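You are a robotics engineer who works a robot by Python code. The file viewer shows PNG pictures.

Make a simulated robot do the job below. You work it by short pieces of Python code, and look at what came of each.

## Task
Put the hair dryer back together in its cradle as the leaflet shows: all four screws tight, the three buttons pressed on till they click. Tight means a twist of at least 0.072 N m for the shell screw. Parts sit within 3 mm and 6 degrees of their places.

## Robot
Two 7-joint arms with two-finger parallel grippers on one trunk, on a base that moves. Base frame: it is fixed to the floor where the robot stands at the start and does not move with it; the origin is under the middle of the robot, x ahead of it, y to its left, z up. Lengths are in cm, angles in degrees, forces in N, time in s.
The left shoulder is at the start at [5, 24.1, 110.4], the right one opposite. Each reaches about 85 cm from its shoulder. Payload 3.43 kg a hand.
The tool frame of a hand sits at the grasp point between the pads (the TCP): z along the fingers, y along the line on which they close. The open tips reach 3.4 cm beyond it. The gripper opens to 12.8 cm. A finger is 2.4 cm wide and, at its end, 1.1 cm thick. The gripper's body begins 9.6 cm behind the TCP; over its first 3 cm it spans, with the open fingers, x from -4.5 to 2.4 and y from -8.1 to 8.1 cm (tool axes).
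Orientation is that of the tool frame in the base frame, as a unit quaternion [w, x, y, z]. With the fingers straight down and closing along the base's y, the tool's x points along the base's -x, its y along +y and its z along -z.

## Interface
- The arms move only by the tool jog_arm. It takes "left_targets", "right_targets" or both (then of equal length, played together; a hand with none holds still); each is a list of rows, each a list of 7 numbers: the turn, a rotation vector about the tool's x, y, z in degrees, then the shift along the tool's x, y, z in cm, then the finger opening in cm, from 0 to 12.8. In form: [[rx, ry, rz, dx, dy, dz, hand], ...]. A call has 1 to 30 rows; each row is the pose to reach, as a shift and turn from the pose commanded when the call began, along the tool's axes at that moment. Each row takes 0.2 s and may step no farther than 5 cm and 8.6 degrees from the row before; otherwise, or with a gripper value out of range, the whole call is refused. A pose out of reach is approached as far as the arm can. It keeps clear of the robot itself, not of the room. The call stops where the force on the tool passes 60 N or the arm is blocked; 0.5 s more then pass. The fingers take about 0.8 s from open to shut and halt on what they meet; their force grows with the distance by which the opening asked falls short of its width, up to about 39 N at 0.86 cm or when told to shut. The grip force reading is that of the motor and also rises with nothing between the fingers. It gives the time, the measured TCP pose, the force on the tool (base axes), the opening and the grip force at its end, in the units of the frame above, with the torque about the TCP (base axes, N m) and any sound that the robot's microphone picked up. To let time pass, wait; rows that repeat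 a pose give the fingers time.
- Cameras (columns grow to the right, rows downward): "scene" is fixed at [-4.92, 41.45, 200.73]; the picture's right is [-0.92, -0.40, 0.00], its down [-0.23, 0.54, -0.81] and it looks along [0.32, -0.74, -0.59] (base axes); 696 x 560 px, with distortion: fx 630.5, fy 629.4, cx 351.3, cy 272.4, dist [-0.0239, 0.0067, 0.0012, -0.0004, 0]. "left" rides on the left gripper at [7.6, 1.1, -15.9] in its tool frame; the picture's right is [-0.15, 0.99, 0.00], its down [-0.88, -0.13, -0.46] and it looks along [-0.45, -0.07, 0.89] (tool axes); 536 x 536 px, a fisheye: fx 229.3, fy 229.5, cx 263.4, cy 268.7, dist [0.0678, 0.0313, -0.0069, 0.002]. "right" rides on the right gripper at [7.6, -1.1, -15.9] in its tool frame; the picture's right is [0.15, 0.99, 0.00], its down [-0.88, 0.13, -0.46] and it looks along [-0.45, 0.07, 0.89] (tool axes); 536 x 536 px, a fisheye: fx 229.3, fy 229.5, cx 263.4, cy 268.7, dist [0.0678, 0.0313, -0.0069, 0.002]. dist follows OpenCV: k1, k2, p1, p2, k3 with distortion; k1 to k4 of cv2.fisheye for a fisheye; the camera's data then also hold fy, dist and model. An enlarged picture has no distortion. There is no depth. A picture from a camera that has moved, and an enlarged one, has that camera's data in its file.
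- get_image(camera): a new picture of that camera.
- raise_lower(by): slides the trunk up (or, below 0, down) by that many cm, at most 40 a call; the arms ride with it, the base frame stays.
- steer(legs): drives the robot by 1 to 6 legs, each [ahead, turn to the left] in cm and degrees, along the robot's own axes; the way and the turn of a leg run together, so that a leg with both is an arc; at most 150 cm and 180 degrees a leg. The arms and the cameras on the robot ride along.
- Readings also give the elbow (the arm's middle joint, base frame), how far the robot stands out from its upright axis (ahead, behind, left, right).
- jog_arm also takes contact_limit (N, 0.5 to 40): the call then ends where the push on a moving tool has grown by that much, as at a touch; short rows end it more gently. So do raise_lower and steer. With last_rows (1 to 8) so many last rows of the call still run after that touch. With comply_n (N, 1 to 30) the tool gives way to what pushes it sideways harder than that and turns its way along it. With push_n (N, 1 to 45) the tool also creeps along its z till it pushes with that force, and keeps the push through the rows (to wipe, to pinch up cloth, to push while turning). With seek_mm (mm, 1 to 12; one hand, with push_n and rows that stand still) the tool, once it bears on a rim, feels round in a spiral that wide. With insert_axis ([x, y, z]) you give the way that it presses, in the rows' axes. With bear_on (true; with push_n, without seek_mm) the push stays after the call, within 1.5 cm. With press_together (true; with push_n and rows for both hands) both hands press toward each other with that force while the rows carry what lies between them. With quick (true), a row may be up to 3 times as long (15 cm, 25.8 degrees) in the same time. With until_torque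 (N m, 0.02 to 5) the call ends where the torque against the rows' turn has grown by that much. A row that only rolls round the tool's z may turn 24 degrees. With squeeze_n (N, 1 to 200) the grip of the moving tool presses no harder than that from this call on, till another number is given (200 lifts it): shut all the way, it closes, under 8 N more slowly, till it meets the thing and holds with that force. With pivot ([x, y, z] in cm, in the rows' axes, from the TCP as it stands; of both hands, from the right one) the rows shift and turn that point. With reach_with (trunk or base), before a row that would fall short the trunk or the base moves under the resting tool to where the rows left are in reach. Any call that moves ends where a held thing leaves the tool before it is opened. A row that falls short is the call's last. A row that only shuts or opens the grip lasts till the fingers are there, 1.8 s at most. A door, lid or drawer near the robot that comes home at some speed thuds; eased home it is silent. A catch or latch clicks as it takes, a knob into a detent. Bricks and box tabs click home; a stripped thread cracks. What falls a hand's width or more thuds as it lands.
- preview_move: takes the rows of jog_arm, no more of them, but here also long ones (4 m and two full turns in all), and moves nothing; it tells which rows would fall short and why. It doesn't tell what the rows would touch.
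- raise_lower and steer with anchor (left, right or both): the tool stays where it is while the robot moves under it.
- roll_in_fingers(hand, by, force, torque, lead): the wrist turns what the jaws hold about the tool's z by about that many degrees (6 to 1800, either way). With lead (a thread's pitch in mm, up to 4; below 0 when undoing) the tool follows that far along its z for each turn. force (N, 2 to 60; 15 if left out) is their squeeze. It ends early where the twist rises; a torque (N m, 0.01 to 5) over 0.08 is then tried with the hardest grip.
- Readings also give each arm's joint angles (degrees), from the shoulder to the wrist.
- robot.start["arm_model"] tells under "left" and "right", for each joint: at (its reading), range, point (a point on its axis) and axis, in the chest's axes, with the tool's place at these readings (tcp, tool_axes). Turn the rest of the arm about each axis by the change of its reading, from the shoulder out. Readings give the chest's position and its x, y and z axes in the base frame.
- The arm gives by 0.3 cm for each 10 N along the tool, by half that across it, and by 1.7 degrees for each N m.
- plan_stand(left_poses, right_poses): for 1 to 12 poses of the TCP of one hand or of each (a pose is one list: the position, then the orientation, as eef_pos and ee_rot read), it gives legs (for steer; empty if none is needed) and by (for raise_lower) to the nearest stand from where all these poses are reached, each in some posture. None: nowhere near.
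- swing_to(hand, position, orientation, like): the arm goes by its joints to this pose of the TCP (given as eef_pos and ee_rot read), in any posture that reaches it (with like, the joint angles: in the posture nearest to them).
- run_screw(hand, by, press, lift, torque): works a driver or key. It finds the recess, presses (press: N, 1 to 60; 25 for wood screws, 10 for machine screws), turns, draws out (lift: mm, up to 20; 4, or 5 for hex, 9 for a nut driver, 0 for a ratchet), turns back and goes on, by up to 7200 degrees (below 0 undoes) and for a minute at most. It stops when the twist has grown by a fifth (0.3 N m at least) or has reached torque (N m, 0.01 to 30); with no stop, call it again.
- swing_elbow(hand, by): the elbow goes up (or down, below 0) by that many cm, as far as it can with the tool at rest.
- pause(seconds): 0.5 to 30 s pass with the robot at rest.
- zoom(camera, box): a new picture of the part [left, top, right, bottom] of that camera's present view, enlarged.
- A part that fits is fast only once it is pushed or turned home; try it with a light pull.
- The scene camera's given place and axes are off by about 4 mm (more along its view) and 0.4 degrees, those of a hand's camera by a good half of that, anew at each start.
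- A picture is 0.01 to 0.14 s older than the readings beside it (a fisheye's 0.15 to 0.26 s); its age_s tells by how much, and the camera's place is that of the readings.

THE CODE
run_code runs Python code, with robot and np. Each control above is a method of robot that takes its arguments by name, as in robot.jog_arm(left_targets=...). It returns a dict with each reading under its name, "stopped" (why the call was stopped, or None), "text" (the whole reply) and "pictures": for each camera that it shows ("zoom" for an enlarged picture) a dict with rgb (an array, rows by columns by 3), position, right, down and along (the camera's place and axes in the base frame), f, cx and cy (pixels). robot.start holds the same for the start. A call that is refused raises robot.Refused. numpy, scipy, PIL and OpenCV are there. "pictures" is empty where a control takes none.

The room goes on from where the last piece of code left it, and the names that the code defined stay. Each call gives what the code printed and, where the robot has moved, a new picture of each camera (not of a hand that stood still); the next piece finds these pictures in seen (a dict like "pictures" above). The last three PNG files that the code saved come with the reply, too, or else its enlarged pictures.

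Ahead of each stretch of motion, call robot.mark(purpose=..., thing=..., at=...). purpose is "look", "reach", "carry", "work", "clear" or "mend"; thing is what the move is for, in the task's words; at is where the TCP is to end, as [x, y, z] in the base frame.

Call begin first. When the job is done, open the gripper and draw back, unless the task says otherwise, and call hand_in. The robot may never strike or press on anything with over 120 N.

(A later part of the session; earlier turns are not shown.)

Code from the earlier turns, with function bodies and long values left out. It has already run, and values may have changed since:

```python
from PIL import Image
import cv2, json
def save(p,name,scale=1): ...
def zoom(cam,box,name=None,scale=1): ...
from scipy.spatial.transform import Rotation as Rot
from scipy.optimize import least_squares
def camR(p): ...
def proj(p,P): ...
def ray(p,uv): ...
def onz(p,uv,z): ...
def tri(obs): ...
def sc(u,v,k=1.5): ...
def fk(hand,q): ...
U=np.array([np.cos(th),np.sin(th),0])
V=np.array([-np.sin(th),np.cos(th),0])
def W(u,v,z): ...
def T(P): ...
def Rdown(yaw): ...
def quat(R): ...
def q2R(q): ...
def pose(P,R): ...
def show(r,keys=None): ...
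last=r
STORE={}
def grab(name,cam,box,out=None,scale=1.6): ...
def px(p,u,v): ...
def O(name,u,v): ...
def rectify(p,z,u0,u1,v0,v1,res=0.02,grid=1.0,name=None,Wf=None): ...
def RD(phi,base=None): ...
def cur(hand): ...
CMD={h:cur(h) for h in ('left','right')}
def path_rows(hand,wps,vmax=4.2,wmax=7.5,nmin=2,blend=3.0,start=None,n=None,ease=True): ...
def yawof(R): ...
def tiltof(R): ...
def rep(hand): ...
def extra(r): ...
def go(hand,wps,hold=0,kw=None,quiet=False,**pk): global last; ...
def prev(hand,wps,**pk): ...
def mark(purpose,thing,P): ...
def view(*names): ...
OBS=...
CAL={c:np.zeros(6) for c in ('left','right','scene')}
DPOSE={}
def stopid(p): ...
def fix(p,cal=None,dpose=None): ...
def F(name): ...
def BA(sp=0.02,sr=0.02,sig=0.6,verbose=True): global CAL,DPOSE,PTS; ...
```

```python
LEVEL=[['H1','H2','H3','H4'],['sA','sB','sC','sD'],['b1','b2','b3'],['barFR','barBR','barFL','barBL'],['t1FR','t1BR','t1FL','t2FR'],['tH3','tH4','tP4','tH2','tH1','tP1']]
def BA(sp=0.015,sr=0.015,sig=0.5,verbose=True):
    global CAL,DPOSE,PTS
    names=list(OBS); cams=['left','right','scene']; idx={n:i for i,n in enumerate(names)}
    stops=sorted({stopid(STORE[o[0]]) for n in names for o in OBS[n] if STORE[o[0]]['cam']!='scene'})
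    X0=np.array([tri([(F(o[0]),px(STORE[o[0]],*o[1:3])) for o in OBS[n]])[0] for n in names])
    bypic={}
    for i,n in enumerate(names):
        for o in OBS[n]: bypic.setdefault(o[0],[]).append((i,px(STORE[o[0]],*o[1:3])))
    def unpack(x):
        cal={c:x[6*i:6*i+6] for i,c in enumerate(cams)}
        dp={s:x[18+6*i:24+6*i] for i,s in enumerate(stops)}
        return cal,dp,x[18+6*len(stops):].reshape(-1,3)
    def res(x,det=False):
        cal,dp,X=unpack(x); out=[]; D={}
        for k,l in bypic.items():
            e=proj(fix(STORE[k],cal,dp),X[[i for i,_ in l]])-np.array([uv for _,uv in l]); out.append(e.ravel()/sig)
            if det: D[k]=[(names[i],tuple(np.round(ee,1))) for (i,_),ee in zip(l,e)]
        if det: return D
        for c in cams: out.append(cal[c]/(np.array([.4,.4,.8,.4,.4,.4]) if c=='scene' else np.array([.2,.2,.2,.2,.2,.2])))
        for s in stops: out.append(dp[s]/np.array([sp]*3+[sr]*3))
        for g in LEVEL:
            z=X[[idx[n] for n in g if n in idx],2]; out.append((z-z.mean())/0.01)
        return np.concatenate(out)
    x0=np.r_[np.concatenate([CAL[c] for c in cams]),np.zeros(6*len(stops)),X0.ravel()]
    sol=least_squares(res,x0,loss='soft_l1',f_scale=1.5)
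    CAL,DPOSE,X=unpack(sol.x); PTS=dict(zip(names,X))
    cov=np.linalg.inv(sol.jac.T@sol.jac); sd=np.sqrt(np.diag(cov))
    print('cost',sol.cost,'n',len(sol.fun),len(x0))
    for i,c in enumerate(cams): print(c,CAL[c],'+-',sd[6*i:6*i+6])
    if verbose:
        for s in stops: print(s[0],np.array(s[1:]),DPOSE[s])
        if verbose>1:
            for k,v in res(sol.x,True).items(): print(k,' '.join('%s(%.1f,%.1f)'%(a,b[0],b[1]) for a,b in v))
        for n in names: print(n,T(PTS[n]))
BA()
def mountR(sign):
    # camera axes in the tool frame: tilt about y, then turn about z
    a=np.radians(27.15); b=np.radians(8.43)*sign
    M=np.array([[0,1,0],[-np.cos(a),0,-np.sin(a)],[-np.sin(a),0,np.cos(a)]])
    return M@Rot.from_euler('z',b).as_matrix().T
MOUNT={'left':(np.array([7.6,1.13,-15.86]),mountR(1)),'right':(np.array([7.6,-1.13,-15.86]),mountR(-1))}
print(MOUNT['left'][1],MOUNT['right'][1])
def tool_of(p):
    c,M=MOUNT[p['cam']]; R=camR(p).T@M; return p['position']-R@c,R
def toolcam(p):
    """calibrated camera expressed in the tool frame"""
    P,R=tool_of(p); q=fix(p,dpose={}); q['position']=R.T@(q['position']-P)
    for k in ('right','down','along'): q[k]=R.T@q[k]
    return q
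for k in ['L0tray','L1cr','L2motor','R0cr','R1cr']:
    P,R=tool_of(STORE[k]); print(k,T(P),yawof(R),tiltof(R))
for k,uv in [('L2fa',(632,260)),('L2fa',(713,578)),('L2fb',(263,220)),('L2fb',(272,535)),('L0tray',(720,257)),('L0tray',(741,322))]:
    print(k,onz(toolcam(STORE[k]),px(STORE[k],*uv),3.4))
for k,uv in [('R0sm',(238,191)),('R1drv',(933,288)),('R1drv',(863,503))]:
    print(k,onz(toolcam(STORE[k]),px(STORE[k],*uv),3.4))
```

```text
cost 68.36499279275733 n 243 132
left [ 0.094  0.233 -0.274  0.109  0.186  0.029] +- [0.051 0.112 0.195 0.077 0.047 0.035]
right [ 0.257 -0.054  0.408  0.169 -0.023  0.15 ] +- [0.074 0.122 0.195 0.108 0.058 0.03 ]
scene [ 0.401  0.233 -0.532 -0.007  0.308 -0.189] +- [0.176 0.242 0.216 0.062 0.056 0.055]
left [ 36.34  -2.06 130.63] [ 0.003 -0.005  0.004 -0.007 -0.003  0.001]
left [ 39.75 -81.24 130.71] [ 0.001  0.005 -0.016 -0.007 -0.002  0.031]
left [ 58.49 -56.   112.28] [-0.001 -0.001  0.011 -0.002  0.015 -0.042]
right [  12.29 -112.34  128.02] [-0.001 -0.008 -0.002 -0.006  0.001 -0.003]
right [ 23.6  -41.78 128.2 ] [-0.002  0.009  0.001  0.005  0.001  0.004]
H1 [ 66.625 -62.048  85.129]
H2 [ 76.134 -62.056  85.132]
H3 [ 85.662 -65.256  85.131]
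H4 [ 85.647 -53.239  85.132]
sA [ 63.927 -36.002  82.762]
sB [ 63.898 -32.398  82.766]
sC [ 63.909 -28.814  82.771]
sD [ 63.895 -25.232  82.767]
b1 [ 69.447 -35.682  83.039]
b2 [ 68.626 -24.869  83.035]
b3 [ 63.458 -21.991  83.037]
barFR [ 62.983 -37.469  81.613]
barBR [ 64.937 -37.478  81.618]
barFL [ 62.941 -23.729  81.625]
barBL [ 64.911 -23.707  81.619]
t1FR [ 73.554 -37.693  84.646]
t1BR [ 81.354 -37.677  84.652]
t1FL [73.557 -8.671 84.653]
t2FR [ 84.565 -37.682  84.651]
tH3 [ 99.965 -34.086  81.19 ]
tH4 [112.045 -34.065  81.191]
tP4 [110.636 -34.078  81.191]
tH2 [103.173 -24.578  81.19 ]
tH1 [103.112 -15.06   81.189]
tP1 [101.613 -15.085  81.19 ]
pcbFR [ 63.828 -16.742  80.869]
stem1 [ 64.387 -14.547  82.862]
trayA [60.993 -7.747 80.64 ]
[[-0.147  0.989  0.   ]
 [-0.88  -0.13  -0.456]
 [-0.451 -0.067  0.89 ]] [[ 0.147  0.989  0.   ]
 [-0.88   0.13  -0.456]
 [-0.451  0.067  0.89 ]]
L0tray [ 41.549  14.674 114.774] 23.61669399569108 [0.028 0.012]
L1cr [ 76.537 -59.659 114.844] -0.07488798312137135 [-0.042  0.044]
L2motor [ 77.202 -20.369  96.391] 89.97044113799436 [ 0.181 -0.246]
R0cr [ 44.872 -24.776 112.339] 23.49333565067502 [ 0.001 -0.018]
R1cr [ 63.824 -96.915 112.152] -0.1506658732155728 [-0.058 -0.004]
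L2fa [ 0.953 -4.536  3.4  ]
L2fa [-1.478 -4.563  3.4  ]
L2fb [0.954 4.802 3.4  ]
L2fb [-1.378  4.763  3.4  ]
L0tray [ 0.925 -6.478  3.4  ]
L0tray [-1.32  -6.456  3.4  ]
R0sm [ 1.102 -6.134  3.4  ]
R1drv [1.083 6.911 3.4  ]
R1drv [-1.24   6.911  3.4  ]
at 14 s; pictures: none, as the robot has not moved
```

```python
grab('R2fa','right',[140,210,215,285],'z1.png',2)
grab('R2fb','right',[315,235,390,310],'z2.png',2)
grab('R2fc','right',[150,300,400,400],'z3.png',2)
print(STORE['R2fa']['position'],STORE['R1cr']['position'])
```

```text
[  12.33 -112.37  128.01] [  12.29 -112.34  128.02]
at 14 s; pictures: z1.png, z2.png, z3.png
```

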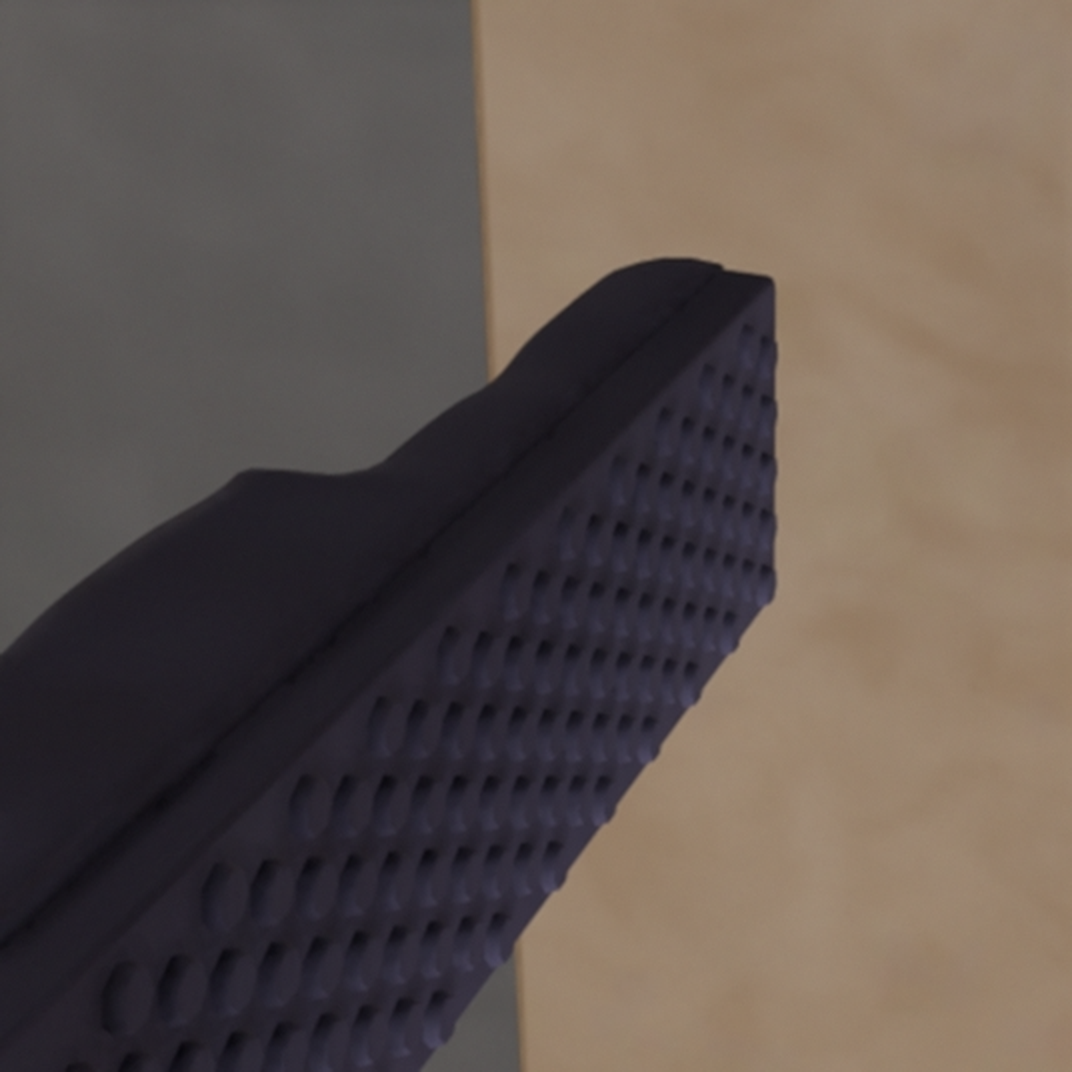

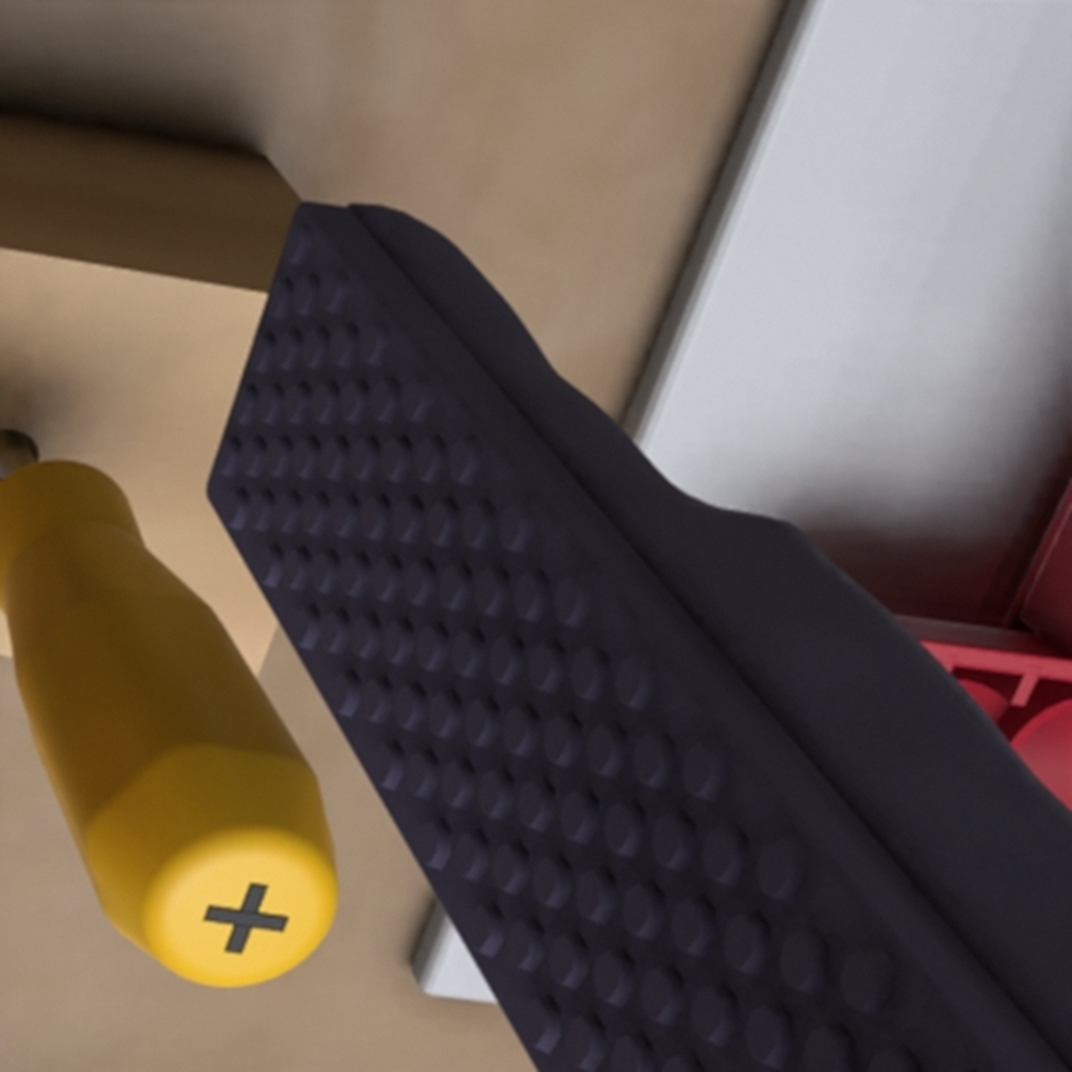

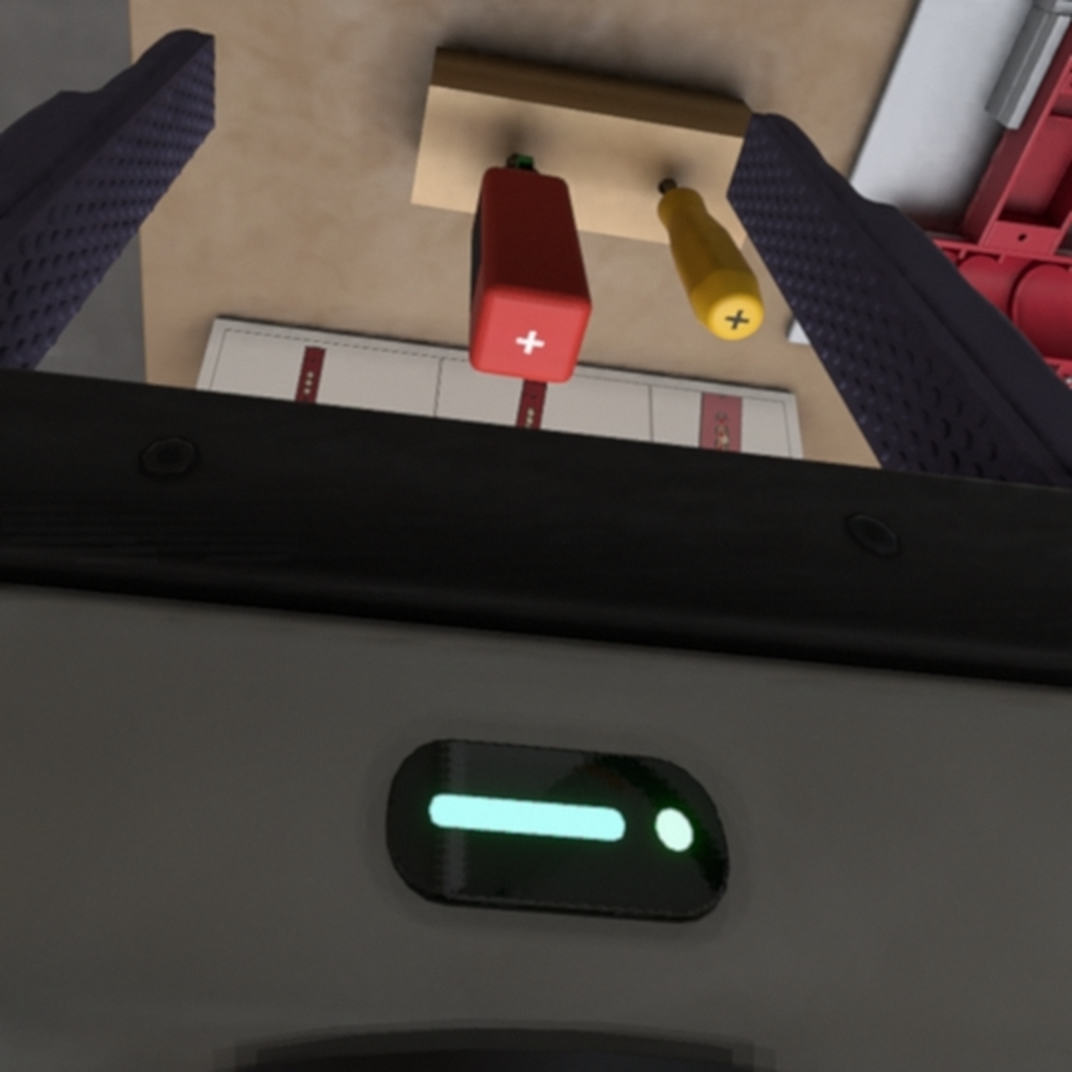

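```python
def mosaic(names,z,u0,u1,v0,v1,res=0.02,grid=1.0,name='z1.png',Wf=None,Fn=None):
    out=None
    for n in names:
        im=rectify((Fn or F)(n),z,u0,u1,v0,v1,res,grid=0,Wf=Wf)
        if out is None: out=im.copy()
        else:
            m=cv2.erode((im.sum(2)>0).astype(np.uint8),np.ones((7,7),np.uint8))>0; out[m]=im[m]
    im=out.copy()
    if grid:
        for u in np.arange(np.ceil(u0/grid)*grid,u1,grid):
            y=int(round((u1-u)/res)); cv2.line(im,(0,y),(12,y),(0,255,0),1); cv2.putText(im,'%g'%round(u,2),(14,y+4),0,0.4,(0,255,0),1)
            for v in np.arange(np.ceil(v0/grid)*grid,v1,grid):
                x=int(round((v1-v)/res)); cv2.circle(im,(x,y),1,(0,255,0),-1)
        for v in np.arange(np.ceil(v0/grid)*grid,v1,grid):
            x=int(round((v1-v)/res)); cv2.line(im,(x,0),(x,12),(0,255,0),1); cv2.putText(im,'%g'%round(v,2),(x-12,24),0,0.4,(0,255,0),1)
    if name: Image.fromarray(im).save(name)
    return out
_=mosaic(['L2all','L2noz','L2blue','L2heat','L2motor'],84.65,72,94,-39,-7,res=0.025,name='z1.png')
def circ(u,v,z,R,a0=0,a1=360,n=90):
    a=np.radians(np.linspace(a0,a1,n)); return np.array([W(u+R*np.cos(t),v,z+R*np.sin(t)) for t in a])
def overlay(name,polys,out,scale=None,col=(0,255,0),p=None,crop=None):
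    p=p or F(name); k=scale or STORE[name]['scale']
    im=np.array(Image.fromarray(p['rgb']).resize((int(p['rgb'].shape[1]*k),int(p['rgb'].shape[0]*k)),Image.LANCZOS))
    for P in polys:
        uv=(proj(p,P)+0.5)*k-0.5
        if len(uv)==1: cv2.drawMarker(im,tuple(int(round(x)) for x in uv[0]),col,cv2.MARKER_CROSS,11,1)
        else: cv2.polylines(im,[np.round(uv*16).astype(np.int32)],False,col,1,cv2.LINE_AA,4)
    if crop: im=im[crop[1]:crop[3],crop[0]:crop[2]]
    Image.fromarray(im).save(out)
def fitcirc(obs,x0,fixed=()):
    def f(x):
        u,v,z,R=x; out=[]
        for o in obs:
            p=F(o[0]); uv=proj(p,circ(u,v,z,R,0,360,1441)); 
            for q in o[1]:
                q=np.array(px(STORE[o[0]],*q)); d=np.linalg.norm(uv-q,axis=1); i=min(d.argmin(),1439); t=uv[i+1]-uv[i]; t/=np.linalg.norm(t)
                out.append(t[0]*(q-uv[i])[1]-t[1]*(q-uv[i])[0])
        return np.r_[out,[(x[i]-x0[i])*1000 for i in fixed]]
    s=least_squares(f,x0,diff_step=1e-4); return s.x,s.fun
print(fitcirc([('L2motor',[(290,338),(340,358),(430,361),(540,344),(640,314),(720,281),(750,260)]),('S1tray',[(640,420),(680,460),(710,510),(727,560)])],[77.45,-22.5,84.7,3.45]))
print(fitcirc([('L2motor',[(360,632),(420,651),(500,655),(600,641),(700,610),(770,568)]),('S1tray',[(497,493),(520,479),(560,505),(590,555),(610,620)])],[77.45,-18.5,84.7,3.45]))
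```

```text
(array([ 77.435, -21.894,  84.974,   3.278]), array([-1.042,  1.48 ,  2.802,  1.109, -2.191, -2.703,  0.877,  0.205,  0.185, -0.149, -1.167]))
(array([ 77.427, -17.761,  85.045,   3.256]), array([ 0.589, -0.087, -0.064, -0.895, -0.93 ,  1.561,  0.54 ,  0.656, -2.237,  0.071,  3.155]))
at 14 s; pictures: z1.png
```

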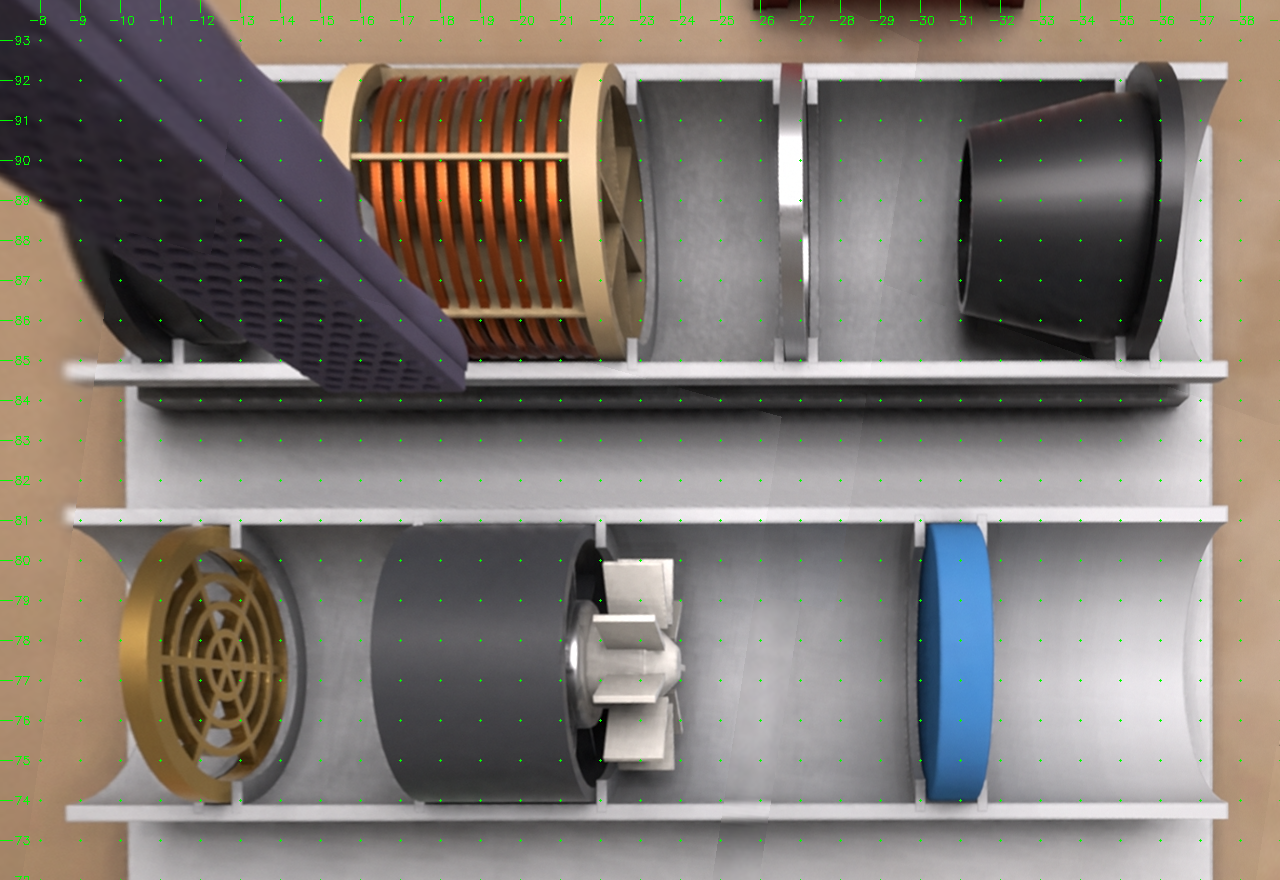

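```python
from scipy.ndimage import map_coordinates, gaussian_filter
_sm={}
def smooth(p):
    k=id(p['rgb'])
    if k not in _sm: _sm[k]=(p['rgb'],gaussian_filter(np.sqrt(p['rgb'].astype(float)+8)*16,(0.7,0.7,0)))
    return _sm[k][1]
def snap(p,uv,w,thr=2.0):
    im=smooth(p); t=np.gradient(uv,axis=0); t/=np.linalg.norm(t,axis=1)[:,None]+1e-9; nrm=np.stack([-t[:,1],t[:,0]],1)
    s=np.arange(-w-0.5,w+0.51,0.25)
    prof=0
    for dt in (-1,0,1):
        Q=uv[:,None,:]+s[None,:,None]*nrm[:,None,:]+dt*t[:,None,:]
        prof=prof+np.stack([map_coordinates(im[...,c],[Q[...,1],Q[...,0]],order=3,mode='nearest',prefilter=False) for c in range(3)],-1)/3
    g=np.linalg.norm(prof[:,4:]-prof[:,:-4],axis=2); ss=s[2:-2]
    i=g.argmax(1); ok=(i>0)&(i<len(ss)-1)&(g.max(1)>thr); i=np.clip(i,1,len(ss)-2); r=np.arange(len(i))
    a,b,c=g[r,i-1],g[r,i],g[r,i+1]; d=ss[i]+0.25*0.5*(a-c)/np.minimum(a-2*b+c,-1e-9)
    H,Wd=im.shape[:2]; ok&=(uv[:,0]>3)&(uv[:,0]<Wd-4)&(uv[:,1]>3)&(uv[:,1]<H-4)
    return uv+d[:,None]*nrm,nrm,ok
def snapfit(model,x0,sig=None,ws=(6,3,2),Fn=None,thr=2.0,verbose=True):
    Fn=Fn or F; x=np.array(x0,float); x0=x.copy(); sig=np.full(len(x),10.) if sig is None else np.array(sig,float); pics={}
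    for w in ws:
        M=model(x); tg=[]
        for n,P in M:
            if n not in pics: pics[n]=Fn(n)
            tg.append(snap(pics[n],proj(pics[n],P),w,thr))
        def f(y,det=False):
            o=[(((proj(pics[n],P)-q)*nr).sum(1))[ok] for (n,P),(q,nr,ok) in zip(model(y),tg)]
            return o if det else np.r_[np.concatenate(o)/0.5,(y-x0)/sig]
        s=least_squares(f,x,loss='cauchy',f_scale=1.5,x_scale=np.minimum(sig,1)); x=s.x
    if verbose:
        print('fit',x,'| per edge (n,mean,sd):',' '.join('%d/%.1f/%.1f'%(len(e),np.median(e),1.48*np.median(abs(e-np.median(e)))) if len(e) else '0' for e in f(x,True)))
    return x
def showfit(model,x,names,Fn=None,scale=None):
    for i,n in enumerate(names): overlay(n,[P for m,P in model(x) if m==n],'z%d.png'%(i+1),p=(Fn or F)(n),scale=scale)
def m_motor(x):
    u,v0,v1,z,R=x
    return [('L2motor',circ(u,v0,z,R,20,160,50)),('L2motor',circ(u,v1,z,R,20,160,50)),
            ('S1tray',circ(u,v0,z,R,70,170,40)),('S1tray',circ(u,v1,z,R,10,60,15)),
            ('L1tr1',circ(u,v0,z,R,20,160,40))]
x=snapfit(m_motor,[77.46,-21.85,-17.63,84.7,3.45])
showfit(m_motor,x,['L2motor','S1tray','L1tr1'])
def m_blue(x):
    u,v0,v1,z,R=x
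    return [('L2blue',circ(u,v0,z,R,30,150,50)),('L2blue',circ(u,v1,z,R,20,160,50)),
            ('S1tray',circ(u,v0,z,R,70,170,40)),('S1tray',circ(u,v1,z,R,10,160,40)),
            ('L1tr1',circ(u,v0,z,R,20,160,40)),('L1tr1',circ(u,v1,z,R,60,120,20))]
x=snapfit(m_blue,[77.46,-31.4,-30.15,84.7,3.45])
```

```text
fit [ 77.45  -21.925 -17.644  84.548   3.476] | per edge (n,mean,sd): 26/0.5/0.5 46/-0.1/0.2 35/-0.3/0.3 13/-0.0/0.4 39/-0.1/0.2
fit [ 77.416 -31.365 -30.182  84.484   3.446] | per edge (n,mean,sd): 49/-0.1/0.2 47/-0.1/0.2 39/0.8/0.9 38/1.3/0.4 38/0.1/0.4 20/0.3/0.3
at 14 s; pictures: z1.png, z2.png, z3.png
```

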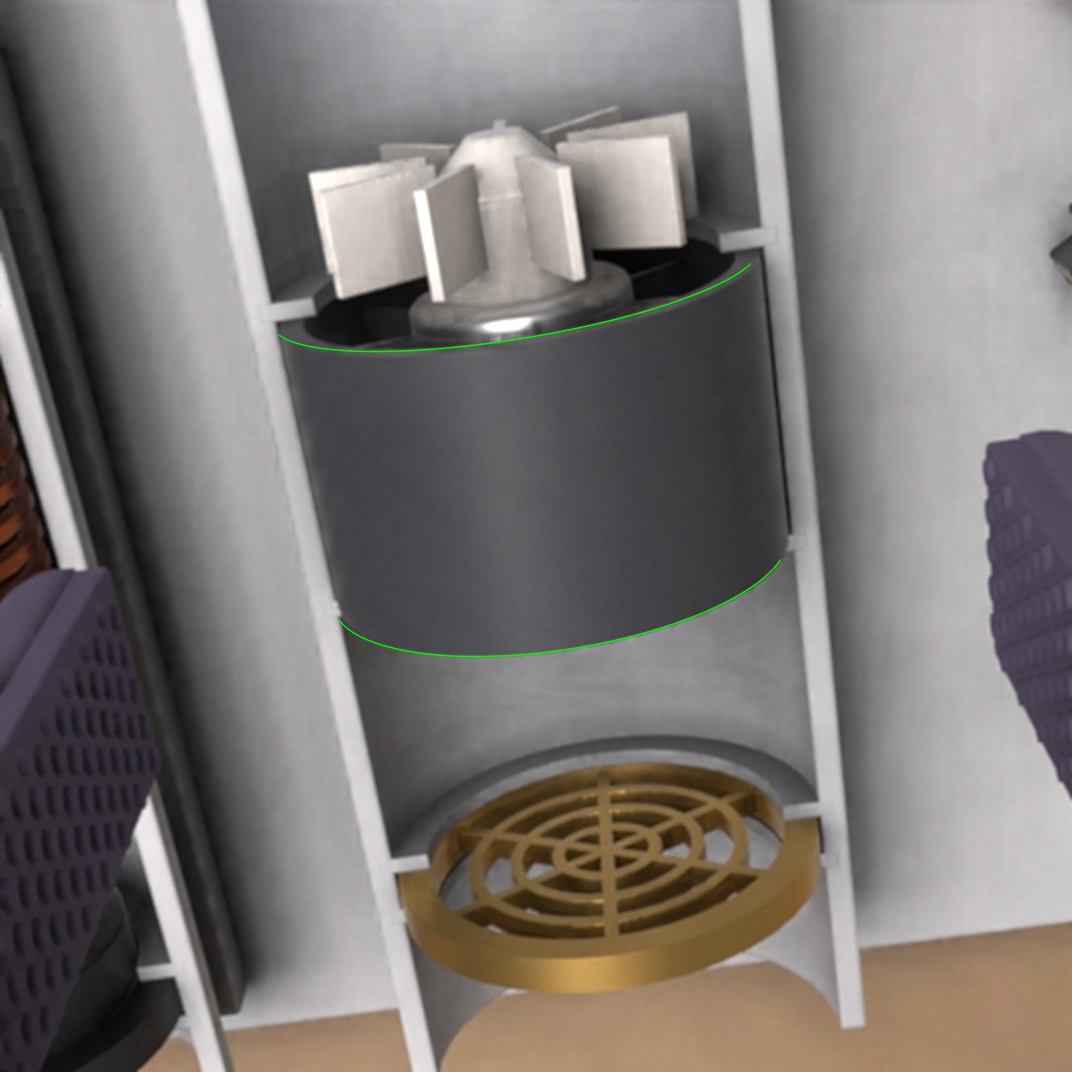

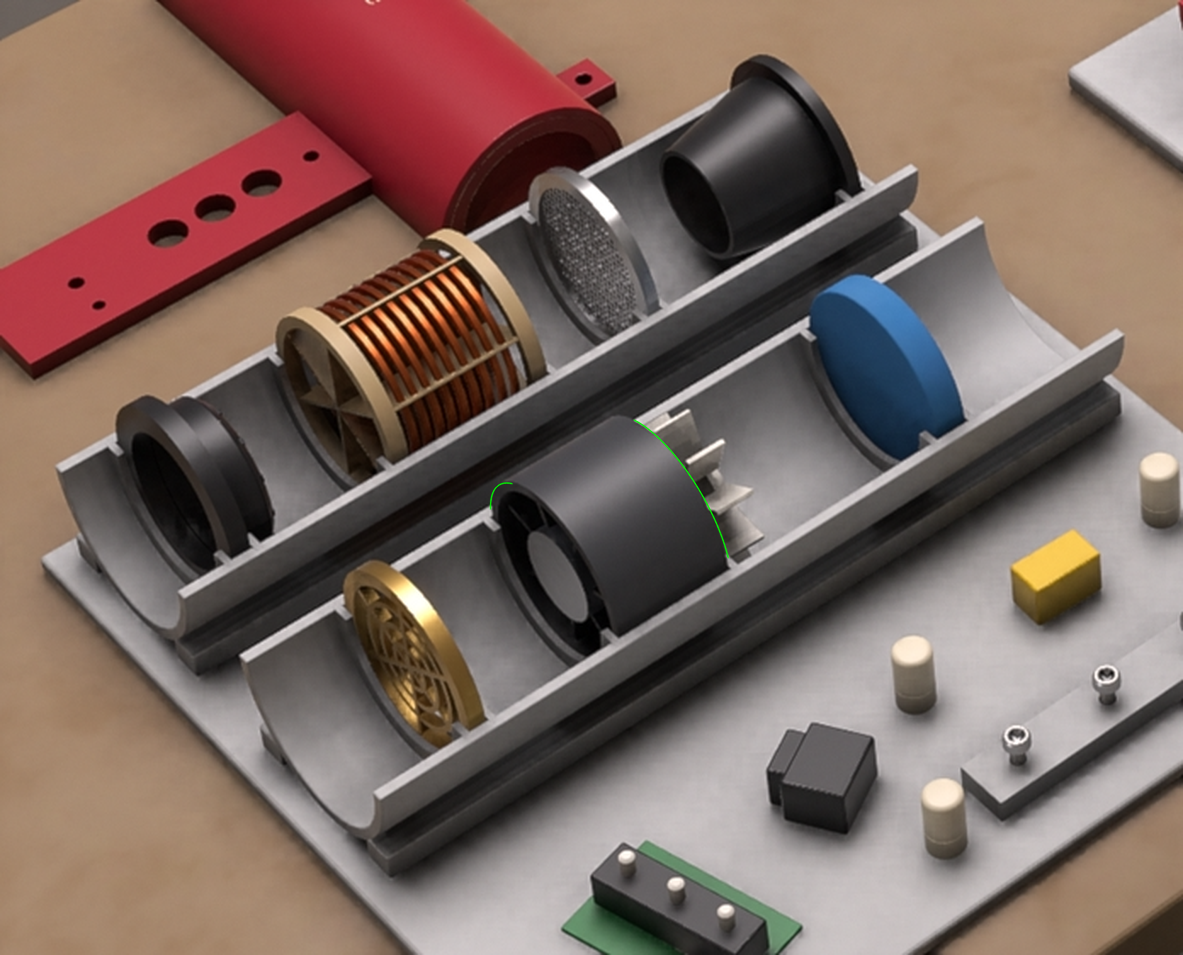

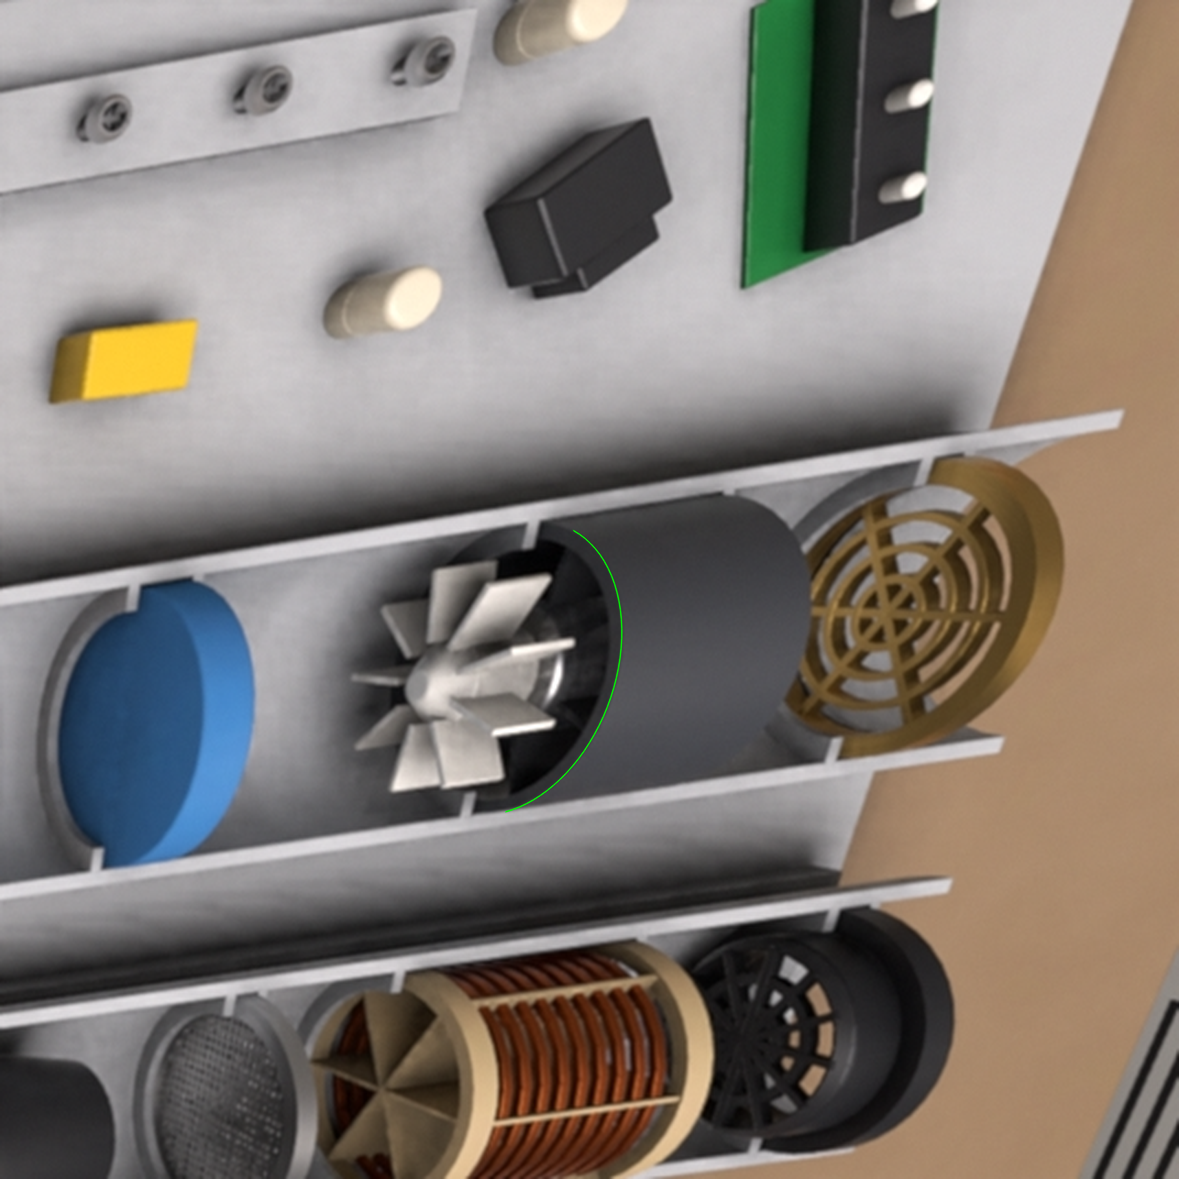

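```python
LOG=[]
def act(hand):
    p=dict(robot.get_image(camera=hand)['pictures'][hand]); p['cam']=hand
    return tool_of(p)
def sync(hand):
    CMD[hand]=act(hand); return CMD[hand]
def rep(hand):
    P,R=act(hand); Pr,Rr=cur(hand); LOG.append((hand,R.T@(Pr-P)))
    print(hand,'t',last['time'],'stop:',last['stopped'],'| T',T(P),'yaw %.2f'%yawof(R),'tilt',tiltof(R).round(2),'| F',T(last[hand+'_wrist_force']).round(1),'M',T(last[hand+'_torque']).round(2),'gap',last[hand+'_finger_gap'],'gf',last[hand+'_grip_force'],'| q',last[hand+'_joint angles'],'| err',T(P-CMD[hand][0]).round(2),'read',T(Pr-P).round(2),'chest z',last['chest position'][2])
sync('left')
P=W(77.58,-19.95,88.55)
mark('reach','motor with fan',P)
go('left',[(P,RD(90),8.2)],vmax=2.5)
grab('L3a','left',[185,195,350,330],'z1.png',2)
```

```text
left t 16.5 stop: None | T [ 77.745 -19.932  88.48 ] yaw 89.80 tilt [-0.28  0.04] | F [ 0.1 -0.8  1.1] M [ 0.06  0.01 -0.02] gap 8.21 gf 0.0 | q [113.5, 64.4, -117.2, 101.2, -81.3, 82.7, -56.2] | err [ 0.16  0.02 -0.07] read [-0.03 -0.07  0.05] chest z 110.59
   > left joints allow a turn about the tool's z of: [110.0, -230.0]
at 17 s; pictures: scene, left, z1.png
```

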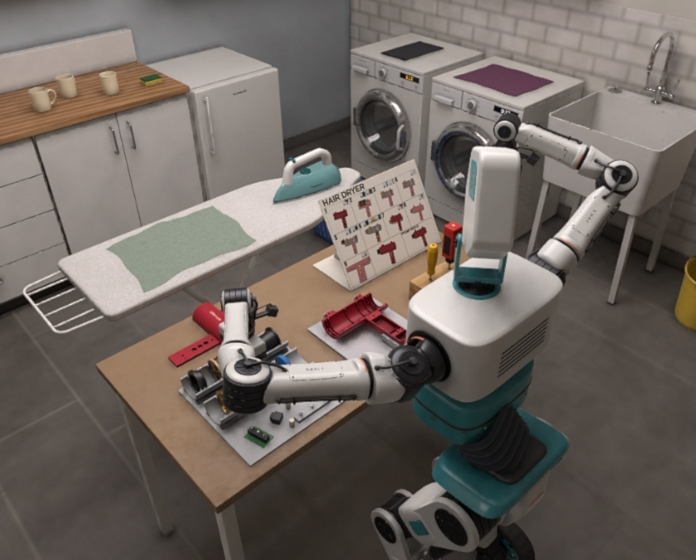

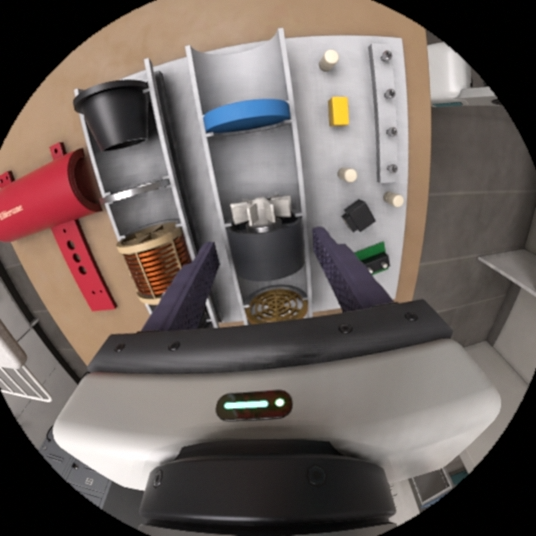

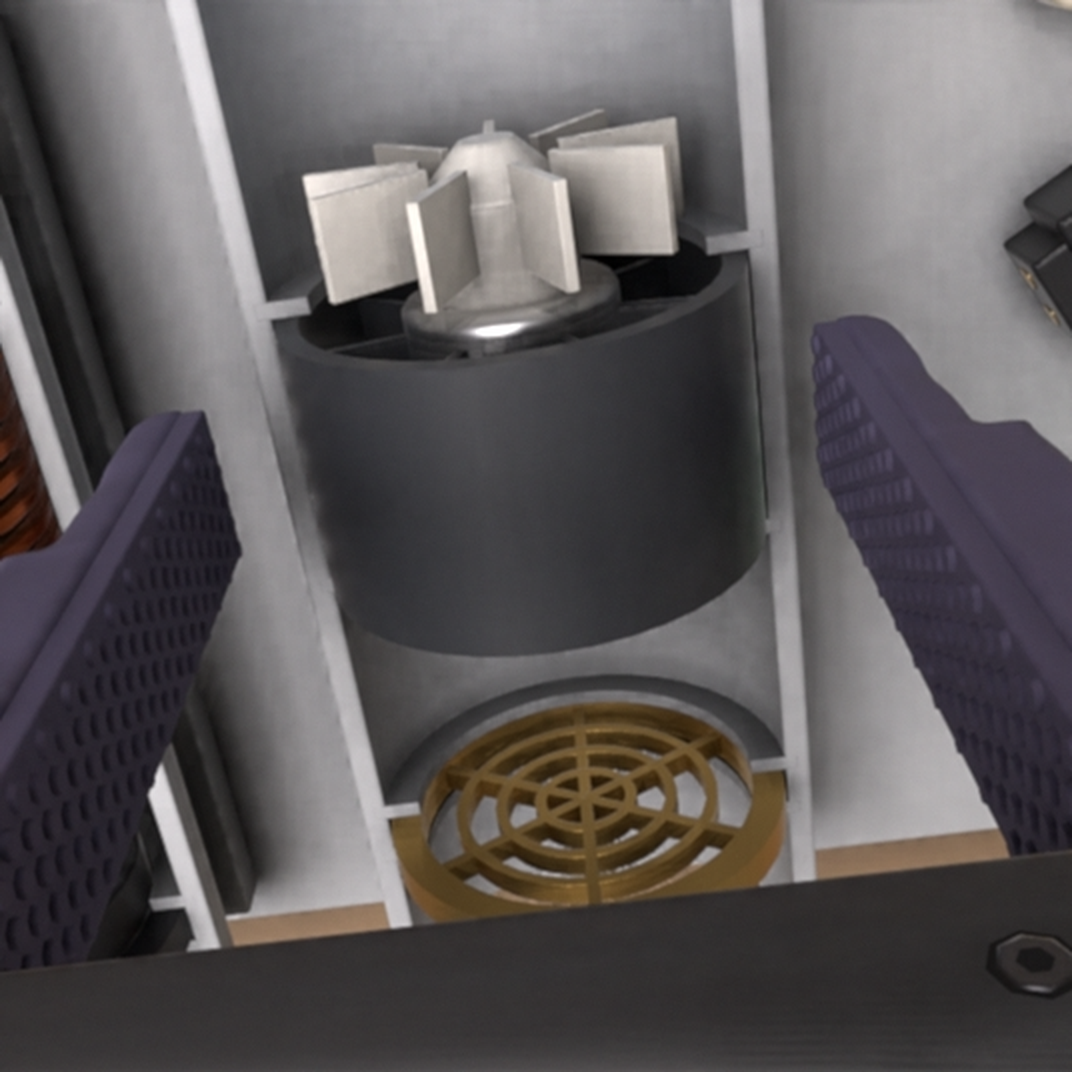

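```python
grab('L3b','left',[180,20,310,160],None,2)
grab('L3sm1','left',[305,30,415,150],None,2)
grab('L3sm2','left',[320,145,420,285],None,2)
grab('L3noz','left',[60,50,190,220],None,2)
def seg(a,b,n=12): return np.array([np.array(a)+(np.array(b)-np.array(a))*t for t in np.linspace(0,1,n)])
def hl(u0,v0,u1,v1,z,n=12): return seg(W(u0,v0,z),W(u1,v1,z),n)
def xf(P,d,c):
    """move points: d=(du,dv,dz,yaw) about centre c (table frame)"""
    Q=T(P)-c; a=np.radians(d[3]); Q=np.c_[Q[:,0]*np.cos(a)-Q[:,1]*np.sin(a),Q[:,0]*np.sin(a)+Q[:,1]*np.cos(a),Q[:,2]]+c+np.array(d[:3])
    return Q[:,:1]*U+Q[:,1:2]*V+Q[:,2:]*np.array([0,0,1.])
ZT=84.65
def m_tr_ref(x):
    uc,wi,wo,rw,r1,r2,r3,r4,ve,yaw=x; L=[]
    for n,va,vb in [('L2motor',-26,-14),('L2blue',-37,-27)]:
        for s in (-1,1):
            L+=[(n,hl(uc+s*wi,va,uc+s*wi,min(vb,-22.5),ZT,25)),(n,hl(uc+s*wo,va,uc+s*wo,vb,ZT,25))]
    for n,r,sides in [('L2motor',r1,(-1,1)),('L2motor',r2,(-1,1)),('L2blue',r3,(-1,1)),('L2blue',r4,(-1,))]:
        for s in (-1,1):
            for t in sides: L.append((n,hl(uc+s*3.05,r+t*rw/2,uc+s*3.4,r+t*rw/2,ZT,6)))
    for s in (-1,1): L.append(('L2blue',hl(uc+s*3.6,ve,uc+s*3.85,ve,ZT,6)))
    return [(n,xf(P,(0,0,0,yaw),np.array([uc,-20,ZT]))) for n,P in L]
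TR=snapfit(m_tr_ref,[77.46,3.52,3.9,0.25,-22.02,-12.9,-29.98,-31.55,-37.68,0],ws=(3,2))
def m_tr(names):
    def m(d):
        L=m_tr_ref(TR); return [(names[n],xf(P,d,np.array([77.46,-20,ZT]))) for n,P in L if n in names]
    return m
m=m_tr({'L2motor':'L3a','L2blue':'L3b'}); d=snapfit(m,[0,0,0,0]); showfit(m,d,['L3a','L3b'])
def tips(name,pts,z=3.4):
    p=STORE[name]; return np.array([onz(toolcam(p),px(p,*uv),z) for uv in pts])
print(tips('L3a',[(203,411),(241,552),(814,324),(819,470)]))
```

```text
fit [ 77.405   3.509   3.901   0.262 -22.02  -12.899 -29.991 -31.539 -37.692   0.148] | per edge (n,mean,sd): 18/-0.3/0.0 22/0.2/0.1 25/-0.1/0.0 25/0.2/0.5 25/-0.1/0.1 25/0.2/0.1 23/-0.2/0.1 24/0.3/0.4 6/0.1/0.0 6/0.2/0.0 6/0.2/0.1 6/0.1/0.0 6/0.3/0.0 6/0.2/0.0 6/0.2/0.0 6/0.4/0.1 6/-0.2/0.0 6/0.2/0.0 6/-0.1/0.1 6/0.1/0.1 6/-0.3/0.0 6/-0.3/0.1 6/-0.3/0.0 6/-0.3/0.0
fit [-0.007 -0.122  0.066 -0.306] | per edge (n,mean,sd): 19/-0.3/0.1 23/0.0/0.3 25/0.1/0.0 25/0.2/0.6 24/-0.2/0.1 25/0.0/0.1 20/-0.1/0.1 22/0.4/0.2 6/-0.3/0.1 6/-0.2/0.0 6/0.3/0.1 6/0.3/0.1 6/0.2/0.0 6/0.0/0.1 6/-0.2/0.0 6/0.2/0.1 6/-0.1/0.0 6/0.0/0.0 6/-0.1/0.1 6/0.2/0.1 4/-0.1/0.1 2/-0.6/0.2 6/0.2/0.0 6/-0.2/0.0
[[ 0.947 -4.404  3.4  ]
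 [-1.414 -4.391  3.4  ]
 [ 0.951  4.633  3.4  ]
 [-1.343  4.597  3.4  ]]
at 17 s; pictures: z1.png, z2.png
```

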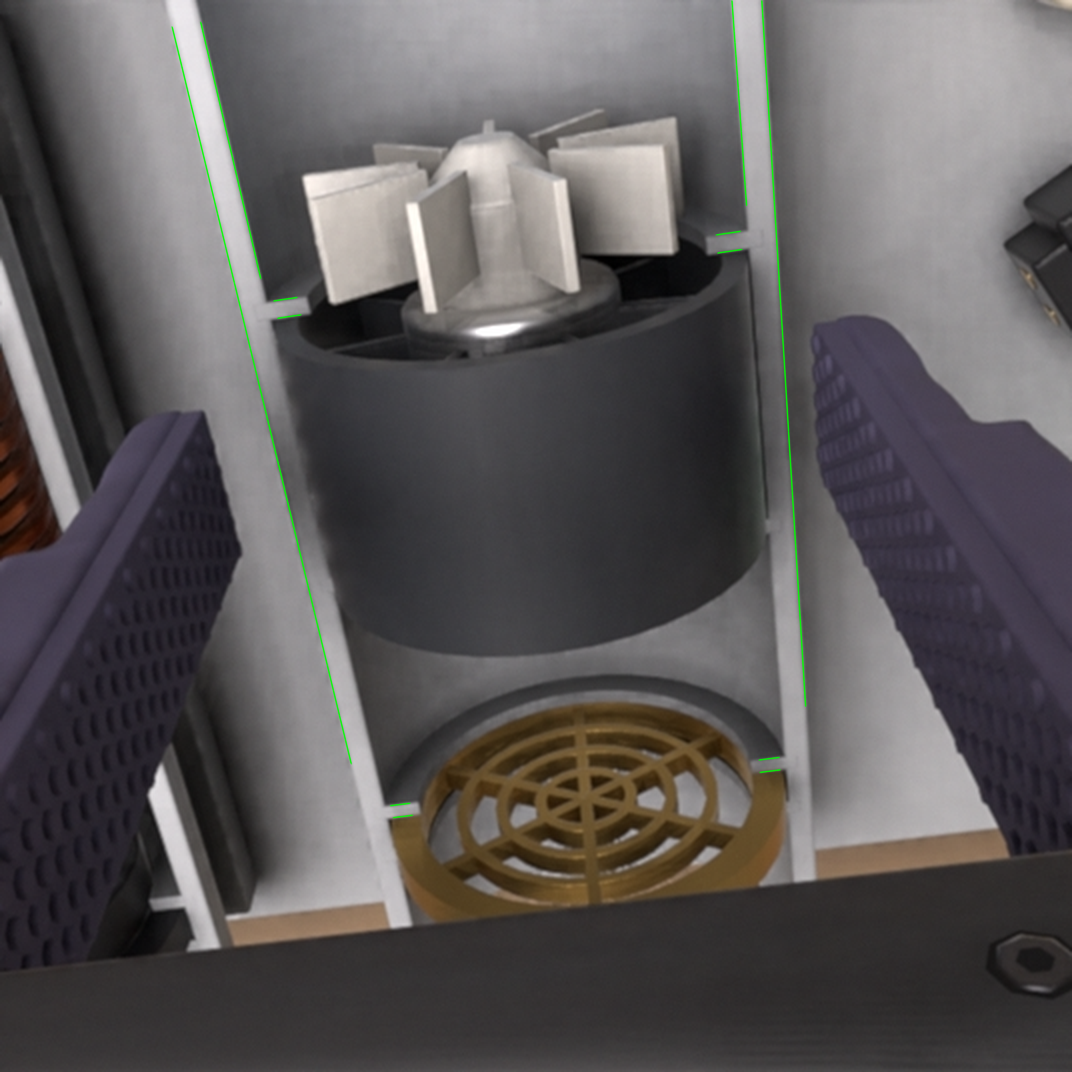

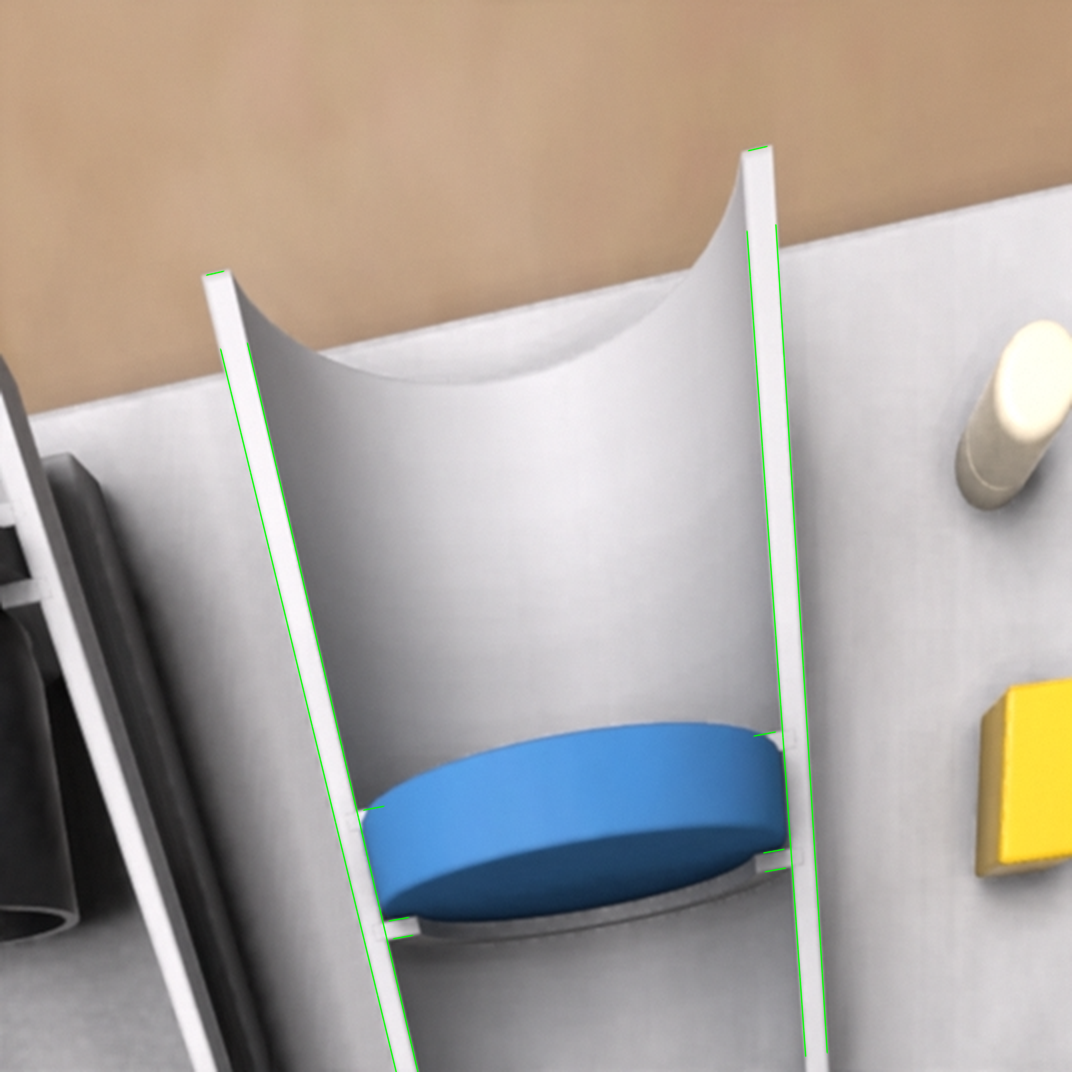

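```python
p0=STORE['L3a']
p1=grab('L3a2','left',[185,195,350,330],'z1.png',2)
grab('L3b2','left',[180,20,310,160],None,2)
print(p0['age_s'],p1['age_s'],p0['position'],p1['position'],np.abs(p0['rgb'].astype(int)-p1['rgb']).mean())
m=m_tr({'L2motor':'L3a2','L2blue':'L3b2'}); d=snapfit(m,[0,0,0,0])
print(robot.get_image(camera='left')['text'])
```

```text
0.238 0.238 [ 59.23 -55.93 104.34] [ 59.23 -55.93 104.34] 7.115939658053018
fit [-0.007 -0.122  0.066 -0.306] | per edge (n,mean,sd): 19/-0.3/0.1 23/0.1/0.2 25/0.1/0.0 25/0.2/0.6 24/-0.2/0.1 25/0.0/0.1 21/-0.1/0.1 22/0.4/0.2 6/-0.3/0.1 6/-0.2/0.0 6/0.3/0.0 6/0.3/0.1 6/0.2/0.0 6/0.0/0.1 6/-0.2/0.0 6/0.2/0.1 6/-0.1/0.1 6/0.0/0.0 6/-0.1/0.1 6/0.2/0.1 4/-0.1/0.0 3/-0.7/0.4 6/0.2/0.0 6/-0.2/0.0
taken
at 17 s; pictures: z1.png
```

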